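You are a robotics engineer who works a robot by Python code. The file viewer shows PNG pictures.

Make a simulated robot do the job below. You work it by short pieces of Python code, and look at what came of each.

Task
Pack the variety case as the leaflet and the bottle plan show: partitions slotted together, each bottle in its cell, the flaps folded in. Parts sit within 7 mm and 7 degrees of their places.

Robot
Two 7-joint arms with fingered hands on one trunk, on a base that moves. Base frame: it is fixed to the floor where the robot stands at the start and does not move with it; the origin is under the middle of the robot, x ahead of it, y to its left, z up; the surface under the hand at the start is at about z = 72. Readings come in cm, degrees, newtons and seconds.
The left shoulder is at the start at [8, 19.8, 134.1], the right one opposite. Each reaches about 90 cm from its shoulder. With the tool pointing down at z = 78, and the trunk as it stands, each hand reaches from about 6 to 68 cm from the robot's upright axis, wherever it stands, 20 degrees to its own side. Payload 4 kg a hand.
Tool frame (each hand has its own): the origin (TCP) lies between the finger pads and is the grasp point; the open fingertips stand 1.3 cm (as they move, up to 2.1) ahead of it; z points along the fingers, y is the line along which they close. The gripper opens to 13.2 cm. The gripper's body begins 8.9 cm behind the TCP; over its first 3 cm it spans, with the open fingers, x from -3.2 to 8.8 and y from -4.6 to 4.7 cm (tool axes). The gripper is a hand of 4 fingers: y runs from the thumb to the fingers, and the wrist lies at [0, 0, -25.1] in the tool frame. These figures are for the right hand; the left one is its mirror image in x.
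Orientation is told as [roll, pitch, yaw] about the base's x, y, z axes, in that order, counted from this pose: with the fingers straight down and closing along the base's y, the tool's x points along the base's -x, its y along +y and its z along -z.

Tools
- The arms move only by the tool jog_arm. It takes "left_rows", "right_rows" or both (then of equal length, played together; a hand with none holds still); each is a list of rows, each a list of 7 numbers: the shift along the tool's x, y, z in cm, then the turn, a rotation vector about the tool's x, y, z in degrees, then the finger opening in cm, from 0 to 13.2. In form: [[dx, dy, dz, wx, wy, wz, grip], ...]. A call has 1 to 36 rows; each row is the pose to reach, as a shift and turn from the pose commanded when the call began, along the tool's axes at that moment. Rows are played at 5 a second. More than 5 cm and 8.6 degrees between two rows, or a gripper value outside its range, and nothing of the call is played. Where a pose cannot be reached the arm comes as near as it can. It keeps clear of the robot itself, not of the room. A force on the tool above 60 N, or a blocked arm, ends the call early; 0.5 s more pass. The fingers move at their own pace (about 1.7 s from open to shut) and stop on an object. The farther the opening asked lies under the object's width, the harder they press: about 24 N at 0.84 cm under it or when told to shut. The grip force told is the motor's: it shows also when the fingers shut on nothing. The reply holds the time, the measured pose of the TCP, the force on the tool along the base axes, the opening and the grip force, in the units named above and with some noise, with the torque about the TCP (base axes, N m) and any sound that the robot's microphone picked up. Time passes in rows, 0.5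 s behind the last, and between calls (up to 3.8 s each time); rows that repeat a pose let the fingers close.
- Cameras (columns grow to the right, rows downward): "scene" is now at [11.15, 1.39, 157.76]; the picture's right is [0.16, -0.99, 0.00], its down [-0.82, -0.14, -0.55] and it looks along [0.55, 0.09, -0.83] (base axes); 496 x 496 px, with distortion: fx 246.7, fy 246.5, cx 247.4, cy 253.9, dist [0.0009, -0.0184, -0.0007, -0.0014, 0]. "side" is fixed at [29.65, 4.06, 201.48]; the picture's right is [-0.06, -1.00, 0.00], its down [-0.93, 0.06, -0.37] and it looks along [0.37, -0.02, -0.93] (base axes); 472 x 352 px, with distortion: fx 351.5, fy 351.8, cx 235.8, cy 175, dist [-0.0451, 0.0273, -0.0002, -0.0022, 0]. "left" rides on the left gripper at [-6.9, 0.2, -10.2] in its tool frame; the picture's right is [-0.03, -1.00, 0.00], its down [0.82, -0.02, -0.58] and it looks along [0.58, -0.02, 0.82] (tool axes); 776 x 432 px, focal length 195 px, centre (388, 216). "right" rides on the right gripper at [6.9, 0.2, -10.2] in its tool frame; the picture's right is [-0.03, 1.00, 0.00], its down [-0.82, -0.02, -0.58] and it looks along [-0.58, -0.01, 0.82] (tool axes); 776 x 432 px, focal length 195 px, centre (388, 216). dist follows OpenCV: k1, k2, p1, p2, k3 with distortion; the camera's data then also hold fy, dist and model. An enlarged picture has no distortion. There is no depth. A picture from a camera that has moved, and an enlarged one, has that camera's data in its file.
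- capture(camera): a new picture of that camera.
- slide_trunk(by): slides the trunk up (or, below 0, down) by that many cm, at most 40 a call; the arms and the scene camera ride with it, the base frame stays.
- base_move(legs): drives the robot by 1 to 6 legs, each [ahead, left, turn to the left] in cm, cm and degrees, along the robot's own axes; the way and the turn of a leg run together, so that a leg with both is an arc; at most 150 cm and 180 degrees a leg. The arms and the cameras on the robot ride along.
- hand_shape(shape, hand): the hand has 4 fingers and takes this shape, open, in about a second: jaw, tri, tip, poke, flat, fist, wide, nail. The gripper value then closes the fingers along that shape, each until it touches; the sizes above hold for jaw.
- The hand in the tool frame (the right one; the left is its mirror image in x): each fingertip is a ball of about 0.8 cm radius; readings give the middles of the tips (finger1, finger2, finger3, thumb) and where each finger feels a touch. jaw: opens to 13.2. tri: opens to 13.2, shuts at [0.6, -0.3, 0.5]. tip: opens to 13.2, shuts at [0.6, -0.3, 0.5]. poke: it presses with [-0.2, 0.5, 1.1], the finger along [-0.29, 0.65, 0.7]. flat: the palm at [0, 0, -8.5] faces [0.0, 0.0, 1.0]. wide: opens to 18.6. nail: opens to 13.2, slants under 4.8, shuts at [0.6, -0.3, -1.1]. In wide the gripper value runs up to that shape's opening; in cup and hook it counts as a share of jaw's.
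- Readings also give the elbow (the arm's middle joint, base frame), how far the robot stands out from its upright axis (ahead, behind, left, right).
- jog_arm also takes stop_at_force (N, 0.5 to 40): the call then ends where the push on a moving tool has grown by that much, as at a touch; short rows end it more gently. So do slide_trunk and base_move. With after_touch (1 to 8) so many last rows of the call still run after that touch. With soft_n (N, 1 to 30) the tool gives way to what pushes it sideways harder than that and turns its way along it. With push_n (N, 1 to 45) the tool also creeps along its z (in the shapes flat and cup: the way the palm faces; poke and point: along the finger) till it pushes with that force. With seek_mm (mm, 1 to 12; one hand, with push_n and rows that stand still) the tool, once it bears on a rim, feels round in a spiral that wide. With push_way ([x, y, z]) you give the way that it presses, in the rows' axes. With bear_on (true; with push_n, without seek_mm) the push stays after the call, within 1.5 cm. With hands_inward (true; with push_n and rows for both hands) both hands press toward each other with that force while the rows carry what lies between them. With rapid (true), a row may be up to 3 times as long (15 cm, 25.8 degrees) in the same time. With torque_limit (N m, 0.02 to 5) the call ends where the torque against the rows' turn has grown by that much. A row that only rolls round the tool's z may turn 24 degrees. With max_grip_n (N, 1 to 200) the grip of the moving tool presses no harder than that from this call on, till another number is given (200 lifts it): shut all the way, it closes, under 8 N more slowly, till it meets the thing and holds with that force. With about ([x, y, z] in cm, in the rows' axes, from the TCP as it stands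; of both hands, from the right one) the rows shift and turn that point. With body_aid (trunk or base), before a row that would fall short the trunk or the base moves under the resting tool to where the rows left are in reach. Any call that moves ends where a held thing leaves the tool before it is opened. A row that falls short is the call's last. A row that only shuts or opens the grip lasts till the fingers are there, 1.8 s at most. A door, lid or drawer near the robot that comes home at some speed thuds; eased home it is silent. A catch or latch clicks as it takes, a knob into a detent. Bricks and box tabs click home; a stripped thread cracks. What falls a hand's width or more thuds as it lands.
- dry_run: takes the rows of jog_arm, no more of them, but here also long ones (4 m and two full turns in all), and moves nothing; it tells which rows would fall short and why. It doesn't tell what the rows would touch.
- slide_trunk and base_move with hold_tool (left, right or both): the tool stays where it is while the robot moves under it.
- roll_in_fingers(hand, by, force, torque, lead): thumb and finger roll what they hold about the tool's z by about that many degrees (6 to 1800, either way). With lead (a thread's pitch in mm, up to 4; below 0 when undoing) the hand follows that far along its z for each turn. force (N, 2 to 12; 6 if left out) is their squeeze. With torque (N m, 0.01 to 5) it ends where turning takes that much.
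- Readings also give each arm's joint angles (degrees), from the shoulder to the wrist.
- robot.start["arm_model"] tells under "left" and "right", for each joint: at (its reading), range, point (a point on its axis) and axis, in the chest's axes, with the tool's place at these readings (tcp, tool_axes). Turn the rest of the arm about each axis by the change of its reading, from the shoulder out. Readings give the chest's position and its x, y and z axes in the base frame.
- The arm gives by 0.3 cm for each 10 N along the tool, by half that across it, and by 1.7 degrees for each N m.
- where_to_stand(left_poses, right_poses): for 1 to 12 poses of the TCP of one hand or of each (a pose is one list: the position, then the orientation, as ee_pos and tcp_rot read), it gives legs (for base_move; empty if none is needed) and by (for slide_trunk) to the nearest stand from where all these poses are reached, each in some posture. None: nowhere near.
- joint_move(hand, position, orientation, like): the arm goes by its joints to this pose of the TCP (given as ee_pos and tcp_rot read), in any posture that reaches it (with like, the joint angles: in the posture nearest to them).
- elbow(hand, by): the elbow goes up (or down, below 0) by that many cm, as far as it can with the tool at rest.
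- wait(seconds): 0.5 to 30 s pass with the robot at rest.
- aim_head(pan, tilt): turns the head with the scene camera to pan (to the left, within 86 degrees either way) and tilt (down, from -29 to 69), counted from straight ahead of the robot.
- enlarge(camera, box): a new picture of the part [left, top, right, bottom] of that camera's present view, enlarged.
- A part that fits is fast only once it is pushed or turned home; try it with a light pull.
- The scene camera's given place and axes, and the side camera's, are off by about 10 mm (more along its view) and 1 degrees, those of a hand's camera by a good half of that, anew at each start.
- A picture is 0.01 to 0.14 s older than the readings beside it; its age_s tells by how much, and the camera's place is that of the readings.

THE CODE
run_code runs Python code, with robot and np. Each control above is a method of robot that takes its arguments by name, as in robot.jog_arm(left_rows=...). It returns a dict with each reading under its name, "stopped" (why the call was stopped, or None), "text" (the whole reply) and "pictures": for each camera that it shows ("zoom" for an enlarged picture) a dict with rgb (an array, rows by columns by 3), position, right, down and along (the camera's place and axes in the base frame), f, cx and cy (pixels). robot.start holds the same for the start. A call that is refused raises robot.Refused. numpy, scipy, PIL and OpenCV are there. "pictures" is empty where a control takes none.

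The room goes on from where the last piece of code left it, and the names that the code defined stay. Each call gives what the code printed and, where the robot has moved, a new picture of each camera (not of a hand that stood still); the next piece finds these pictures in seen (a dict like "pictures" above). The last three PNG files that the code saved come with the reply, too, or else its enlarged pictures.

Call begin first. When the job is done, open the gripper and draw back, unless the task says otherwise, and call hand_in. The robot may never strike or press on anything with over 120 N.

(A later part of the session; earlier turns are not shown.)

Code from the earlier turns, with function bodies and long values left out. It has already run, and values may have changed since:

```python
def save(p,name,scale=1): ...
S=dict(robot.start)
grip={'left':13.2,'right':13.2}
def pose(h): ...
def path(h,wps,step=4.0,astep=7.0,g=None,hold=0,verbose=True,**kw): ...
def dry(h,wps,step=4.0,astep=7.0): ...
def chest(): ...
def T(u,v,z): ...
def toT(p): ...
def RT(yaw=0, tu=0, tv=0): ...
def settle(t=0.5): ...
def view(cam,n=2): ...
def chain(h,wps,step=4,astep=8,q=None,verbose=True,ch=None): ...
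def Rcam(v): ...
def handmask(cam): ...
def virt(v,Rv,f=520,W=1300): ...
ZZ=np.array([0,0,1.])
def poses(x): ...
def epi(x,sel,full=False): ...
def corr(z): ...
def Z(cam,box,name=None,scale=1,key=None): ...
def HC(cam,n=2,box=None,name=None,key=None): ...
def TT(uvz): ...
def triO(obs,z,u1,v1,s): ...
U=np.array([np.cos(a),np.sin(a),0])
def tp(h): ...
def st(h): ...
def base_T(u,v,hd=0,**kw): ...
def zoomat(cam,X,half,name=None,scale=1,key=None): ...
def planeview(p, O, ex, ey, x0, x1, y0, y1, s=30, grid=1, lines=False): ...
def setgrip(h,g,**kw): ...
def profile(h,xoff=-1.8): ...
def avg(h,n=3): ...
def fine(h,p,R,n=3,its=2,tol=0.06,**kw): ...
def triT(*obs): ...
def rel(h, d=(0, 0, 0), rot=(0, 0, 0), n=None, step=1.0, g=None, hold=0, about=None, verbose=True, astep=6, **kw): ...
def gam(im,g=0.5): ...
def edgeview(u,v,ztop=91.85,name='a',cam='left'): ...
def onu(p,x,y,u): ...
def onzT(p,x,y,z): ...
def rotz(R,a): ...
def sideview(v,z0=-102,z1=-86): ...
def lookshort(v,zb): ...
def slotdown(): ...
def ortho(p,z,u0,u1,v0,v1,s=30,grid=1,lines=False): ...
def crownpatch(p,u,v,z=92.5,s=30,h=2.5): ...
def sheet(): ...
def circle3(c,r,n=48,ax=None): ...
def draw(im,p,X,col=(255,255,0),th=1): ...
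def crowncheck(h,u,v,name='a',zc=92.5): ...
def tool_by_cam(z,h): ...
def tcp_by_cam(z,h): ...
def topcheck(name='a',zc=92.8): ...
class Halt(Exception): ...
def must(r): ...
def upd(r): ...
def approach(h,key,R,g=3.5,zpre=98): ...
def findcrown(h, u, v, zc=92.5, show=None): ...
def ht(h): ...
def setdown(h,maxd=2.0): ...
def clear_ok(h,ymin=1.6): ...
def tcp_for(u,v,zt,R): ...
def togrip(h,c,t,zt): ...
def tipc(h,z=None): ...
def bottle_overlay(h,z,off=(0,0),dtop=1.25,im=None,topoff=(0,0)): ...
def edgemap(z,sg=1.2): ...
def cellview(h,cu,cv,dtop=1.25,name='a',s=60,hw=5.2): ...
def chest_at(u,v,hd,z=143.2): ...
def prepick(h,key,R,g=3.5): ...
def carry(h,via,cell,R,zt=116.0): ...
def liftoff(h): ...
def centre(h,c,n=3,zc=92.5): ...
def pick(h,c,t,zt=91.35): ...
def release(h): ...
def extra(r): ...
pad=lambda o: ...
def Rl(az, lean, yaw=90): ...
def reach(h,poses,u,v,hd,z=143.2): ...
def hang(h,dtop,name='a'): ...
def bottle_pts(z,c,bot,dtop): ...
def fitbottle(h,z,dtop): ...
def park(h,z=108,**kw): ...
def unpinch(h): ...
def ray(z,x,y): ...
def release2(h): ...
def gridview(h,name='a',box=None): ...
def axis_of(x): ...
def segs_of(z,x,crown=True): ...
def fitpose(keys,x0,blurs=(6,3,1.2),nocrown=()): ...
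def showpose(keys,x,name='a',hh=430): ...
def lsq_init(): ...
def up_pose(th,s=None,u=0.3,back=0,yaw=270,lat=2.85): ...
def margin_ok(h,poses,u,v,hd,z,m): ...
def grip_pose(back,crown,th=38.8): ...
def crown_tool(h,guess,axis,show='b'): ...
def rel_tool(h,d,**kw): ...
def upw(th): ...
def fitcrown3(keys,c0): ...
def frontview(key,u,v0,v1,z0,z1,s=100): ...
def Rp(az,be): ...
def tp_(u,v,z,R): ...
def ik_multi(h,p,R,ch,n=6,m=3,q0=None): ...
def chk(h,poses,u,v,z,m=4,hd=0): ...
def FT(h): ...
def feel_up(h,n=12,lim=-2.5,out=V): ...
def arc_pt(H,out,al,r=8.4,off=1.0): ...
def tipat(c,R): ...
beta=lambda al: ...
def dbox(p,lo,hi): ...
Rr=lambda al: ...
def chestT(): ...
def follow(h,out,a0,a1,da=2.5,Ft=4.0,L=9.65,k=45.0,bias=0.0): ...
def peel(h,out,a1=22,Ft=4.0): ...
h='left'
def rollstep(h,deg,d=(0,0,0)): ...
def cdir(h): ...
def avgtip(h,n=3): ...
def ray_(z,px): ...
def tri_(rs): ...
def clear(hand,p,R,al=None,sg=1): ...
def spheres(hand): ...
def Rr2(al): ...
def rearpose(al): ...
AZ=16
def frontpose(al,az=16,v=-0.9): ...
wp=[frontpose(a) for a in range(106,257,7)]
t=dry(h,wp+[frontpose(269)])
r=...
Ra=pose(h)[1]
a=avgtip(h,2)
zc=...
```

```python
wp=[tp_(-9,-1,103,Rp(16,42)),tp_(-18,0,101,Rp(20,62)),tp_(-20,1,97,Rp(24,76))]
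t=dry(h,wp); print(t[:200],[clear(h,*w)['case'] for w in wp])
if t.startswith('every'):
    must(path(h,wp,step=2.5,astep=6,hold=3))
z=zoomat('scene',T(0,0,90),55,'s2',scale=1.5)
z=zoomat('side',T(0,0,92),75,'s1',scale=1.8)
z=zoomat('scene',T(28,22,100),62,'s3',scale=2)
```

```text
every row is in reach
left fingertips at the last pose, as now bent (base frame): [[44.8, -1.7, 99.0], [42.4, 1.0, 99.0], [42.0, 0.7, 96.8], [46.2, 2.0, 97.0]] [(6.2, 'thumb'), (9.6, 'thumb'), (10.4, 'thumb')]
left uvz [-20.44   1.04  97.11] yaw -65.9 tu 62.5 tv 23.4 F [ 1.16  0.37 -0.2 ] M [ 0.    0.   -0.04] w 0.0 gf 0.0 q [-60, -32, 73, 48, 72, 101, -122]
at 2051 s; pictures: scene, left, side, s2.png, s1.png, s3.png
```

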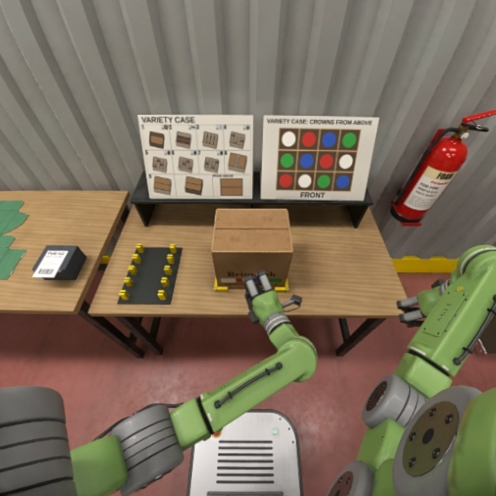

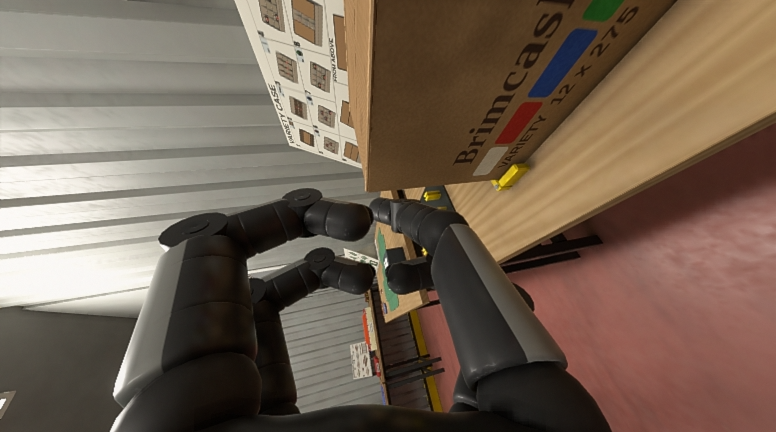

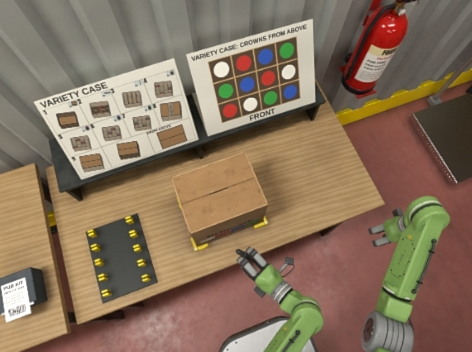

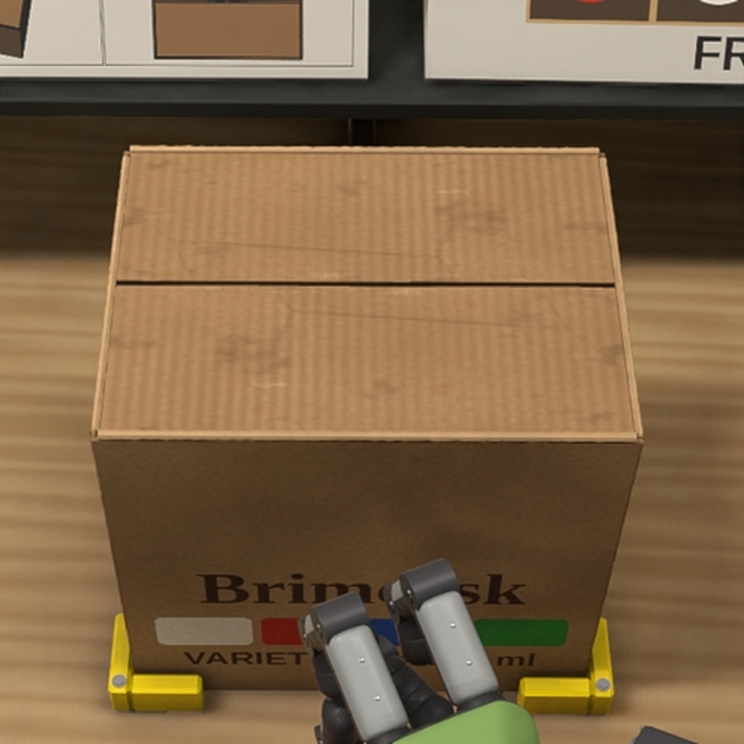

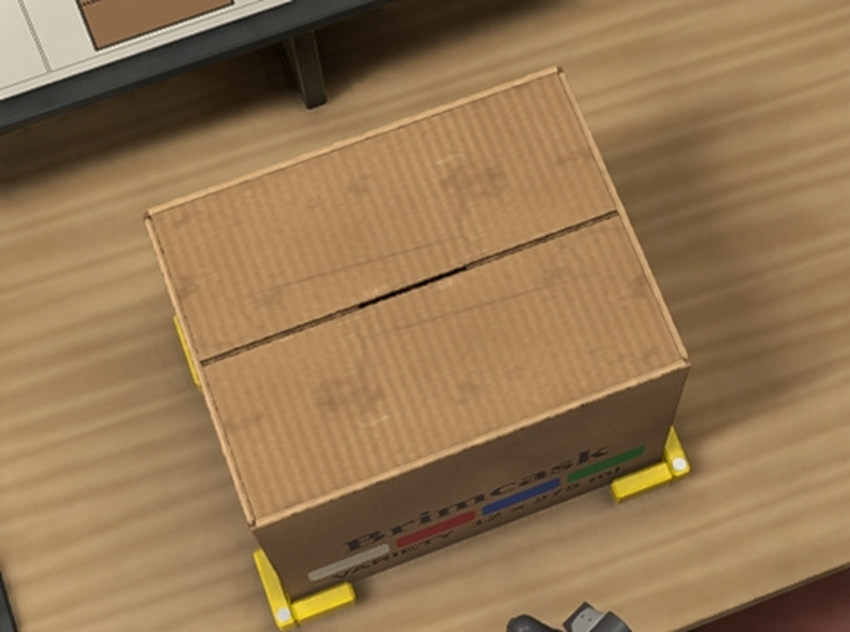

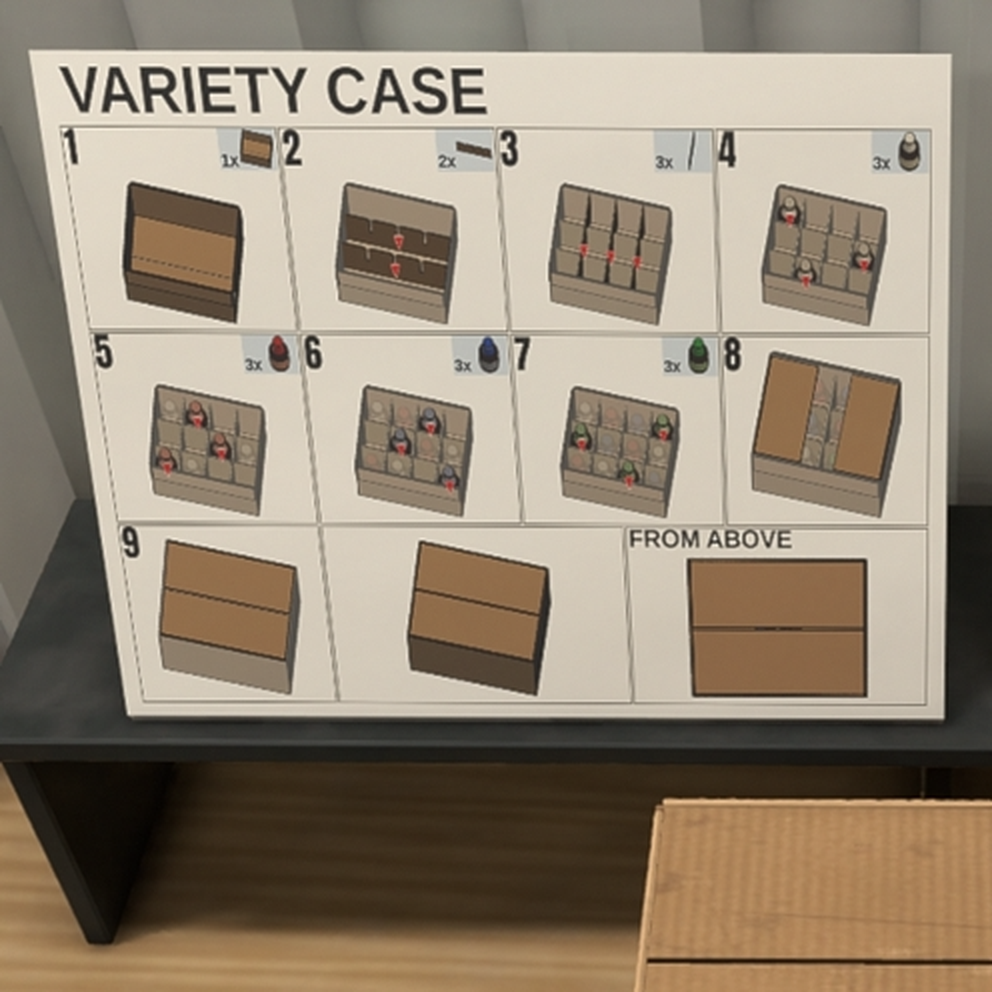

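```python
must(base_T(-69,-46))
must(upd(robot.slide_trunk(by=-4)))
must(base_T(-46,-46))
wp=[tp_(3,-42,94,Rl(45,72,-60)),tp_(1,-30,93,Rl(70,72,-25)),tp_(0,-24,88.8,Rl(88,76,0))]
t=dry(h,wp); print(t[:200],[clear(h,*w)['case'] for w in wp])
if t.startswith('every'):
    must(path(h,wp,step=2.5,astep=6,hold=4))
    z=zoomat('left',T(0.2,-12.5,96),150,'l2',scale=1.8); print(toT(z['position']))
    im=planeview(z,T(0,-12.4,0),U,-ZZ,-12,12,-98.5,-93.5,s=60,grid=1,lines=False); save(gam(im,0.7),'l1.png'); save(gam(z['rgb'],0.7),'l2.png')
```

```text
base [13.07, -57.47, 16.9] chest [13.4, -57.45, 131.86] None
  base in T [-69.21 -45.99 131.71] None
base [35.86, -51.12, 16.9] chest [35.85, -50.93, 127.94] None
  base in T [-45.73 -46.18 127.94] None
every row is in reach
left fingertips at the last pose, as now bent (base frame): [[72.5, -19.5, 91.6], [72.8, -20.3, 88.1], [75.0, -19.7, 88.1], [72.7, -16.0, 88.9]] [(27.6, 'j'), (17.6, 'j'), (11.6, 'thumb')]
left uvz [ -0.01 -24.53  89.05] yaw 87.9 tu 1.5 tv 76.2 F [ 0.47  0.48 -0.9 ] M [ 0.01 -0.04  0.  ] w 0.0 gf 0.0 q [-31, -5, 51, 37, 40, 158, -54] 
[  0.02 -32.76  97.69]
at 2065 s; pictures: scene, right, left, side, l1.png, l2.png
```

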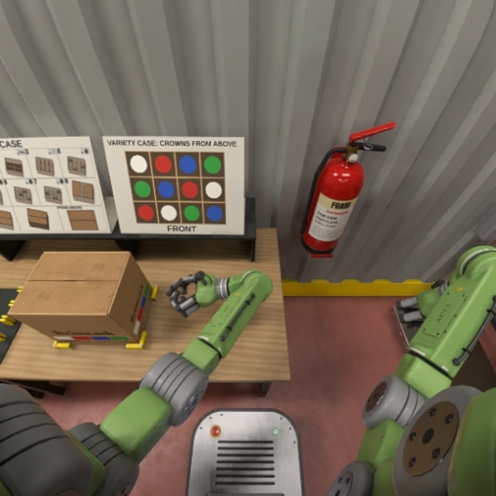

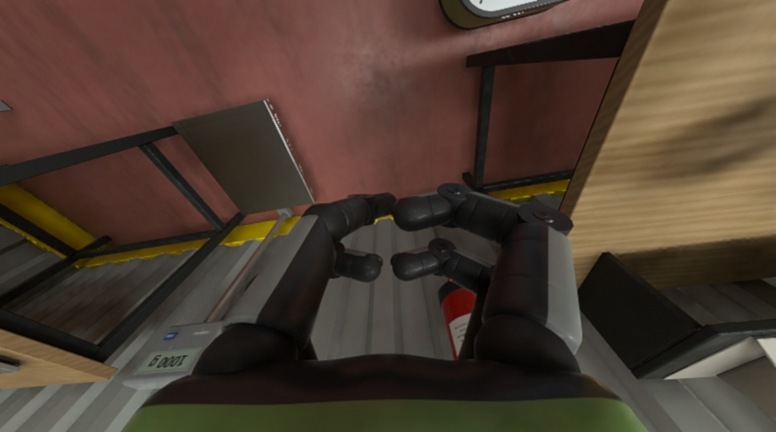

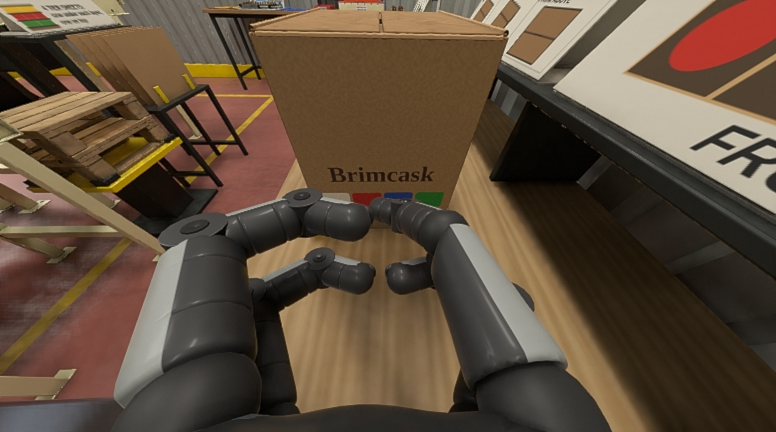

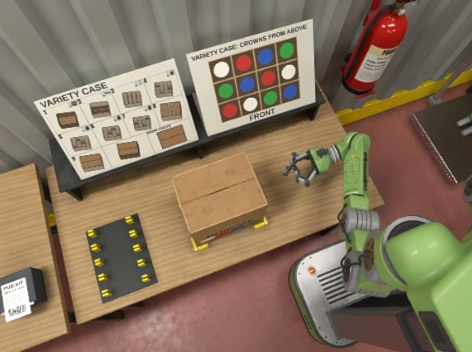

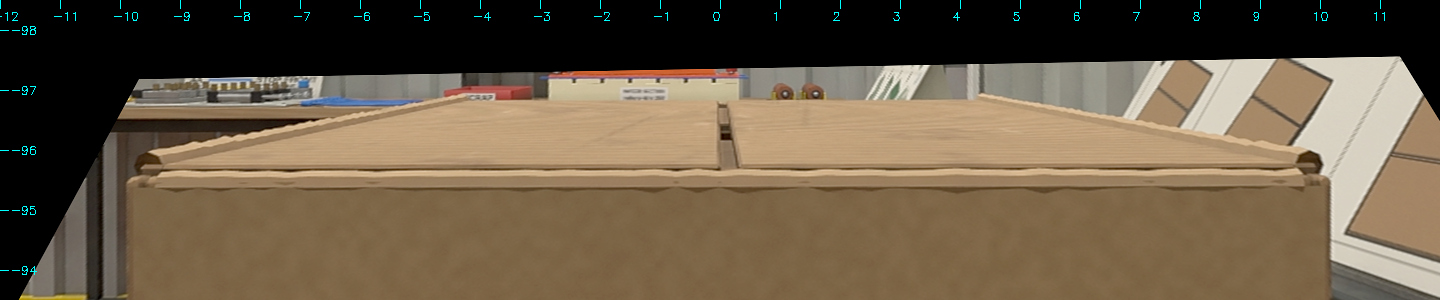

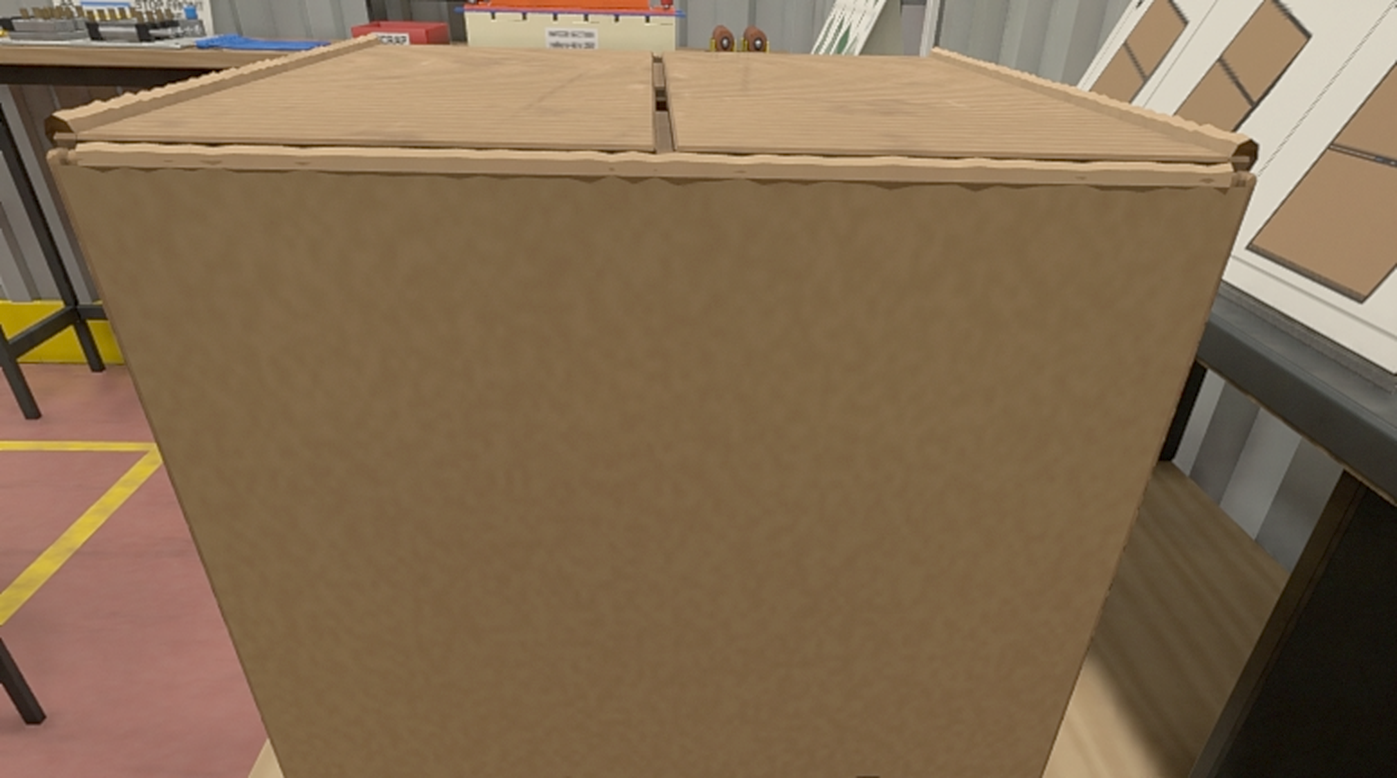

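```python
wp=[tp_(0,-32,94,Rl(70,70,-25)),tp_(1,-42,96,Rl(45,65,-50))]
t=dry(h,wp); print(t[:100])
if t.startswith('every'): must(path(h,wp,step=3,astep=6,hold=2))
must(base_T(-64,-46))
for hh in ('left','right'):
    r=upd(robot.hand_shape(shape='jaw',hand=hh)); grip[hh]=13.2; print(hh,r['stopped'],S[hh+'_width'])
settle(10)
st('left'); st('right')
z=zoomat('side',T(0,0,92),75,'s1',scale=1.8)
z=zoomat('scene',T(0,0,90),60,'s2',scale=1.5)
```

```text
every row is in reach
left fingertips at the last pose, as now bent (base frame): [[78.3, -35.5, 99.
left uvz [  0.35 -42.11  96.24] yaw -25.9 tu 40.5 tv 39.2 F [-0.32 -0.01 -0.2 ] M [-0.02 -0.02 -0.04] w 0.0 gf 0.0 q [-55, -26, 75, 52, 66, 130, -103] 
base [17.96, -55.79, 17.3] chest [18.08, -56.28, 128.0] None
  base in T [-64.03 -45.96 128.05] None
left None 12.85
right None 12.91
left uvz [-18.04 -41.61  96.31] yaw -25.4 tu 40.0 tv 39.6 F [ 0.07 -0.44  0.1 ] M [0.04 0.01 0.02] w 13.17 gf 0.0 q [-55, -26, 75, 52, 66, 130, -103] 
right uvz [-27.82 -90.72  90.66] yaw -9.6 tu 0.1 tv -0.1 F [ 0.38 -0.12  0.1 ] M [ 0.   -0.02 -0.01] w 13.14 gf 0.1 q [41, -25, 80, 61, 114, 155, -8]
at 2083 s; pictures: scene, right, left, side, s1.png, s2.png
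```

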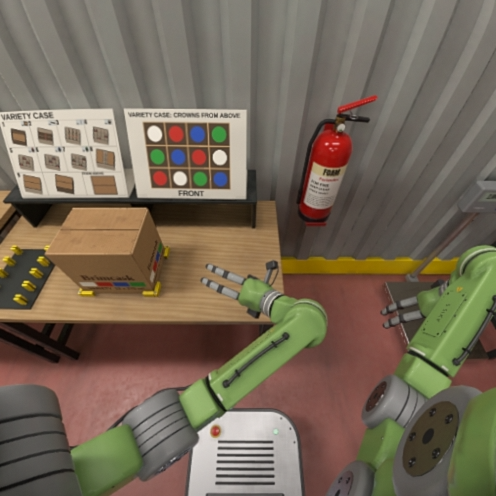

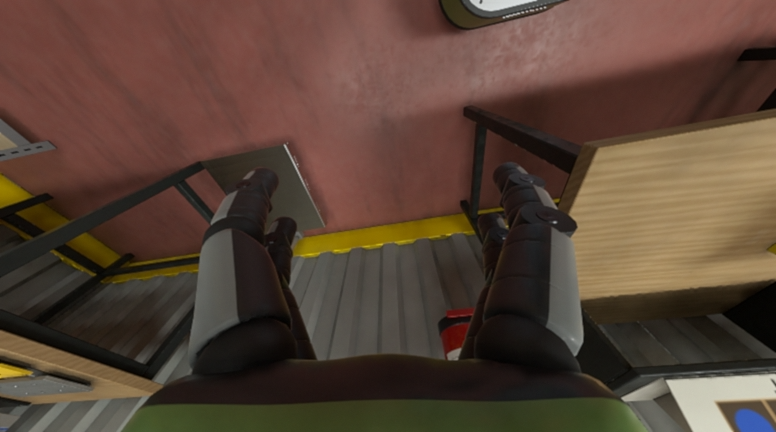

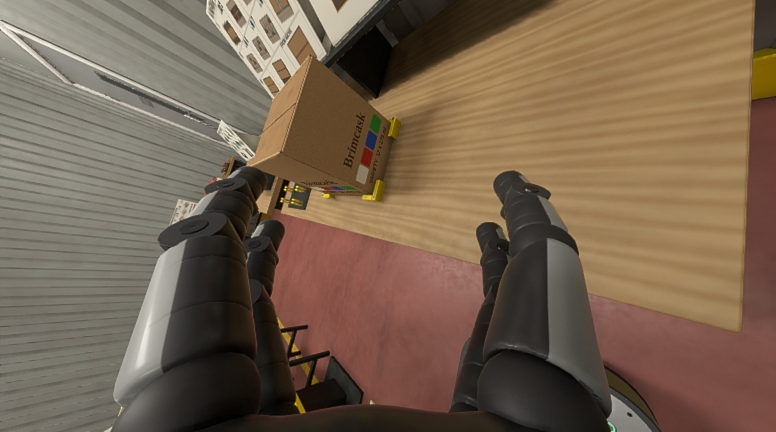

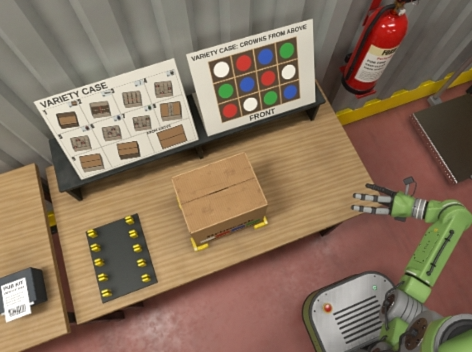

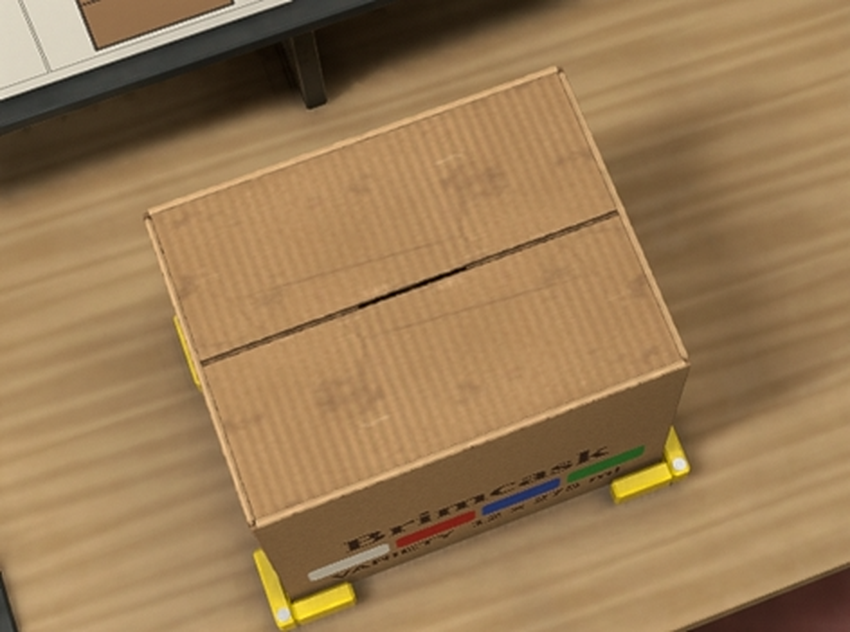

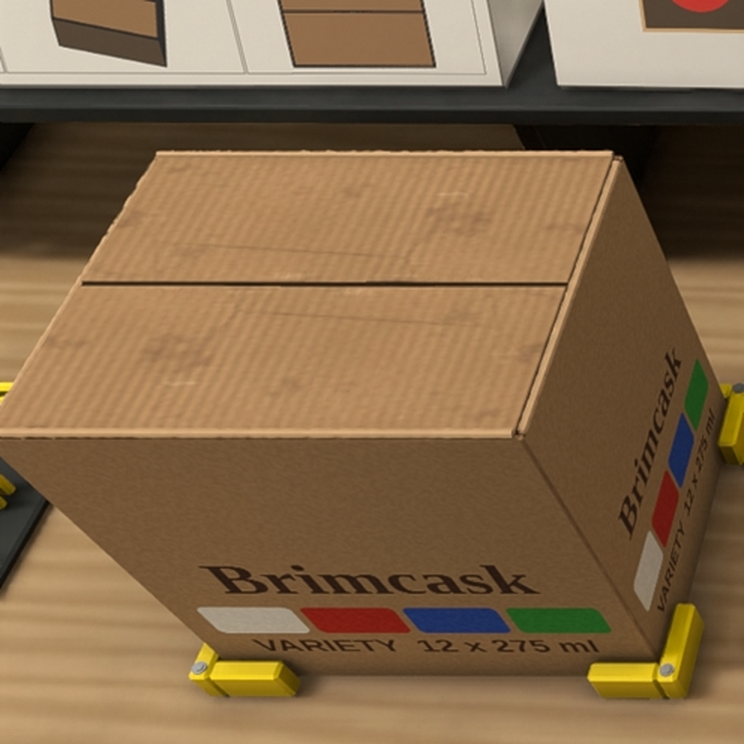

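Request:
hand_in()

```text
Handed in.
```

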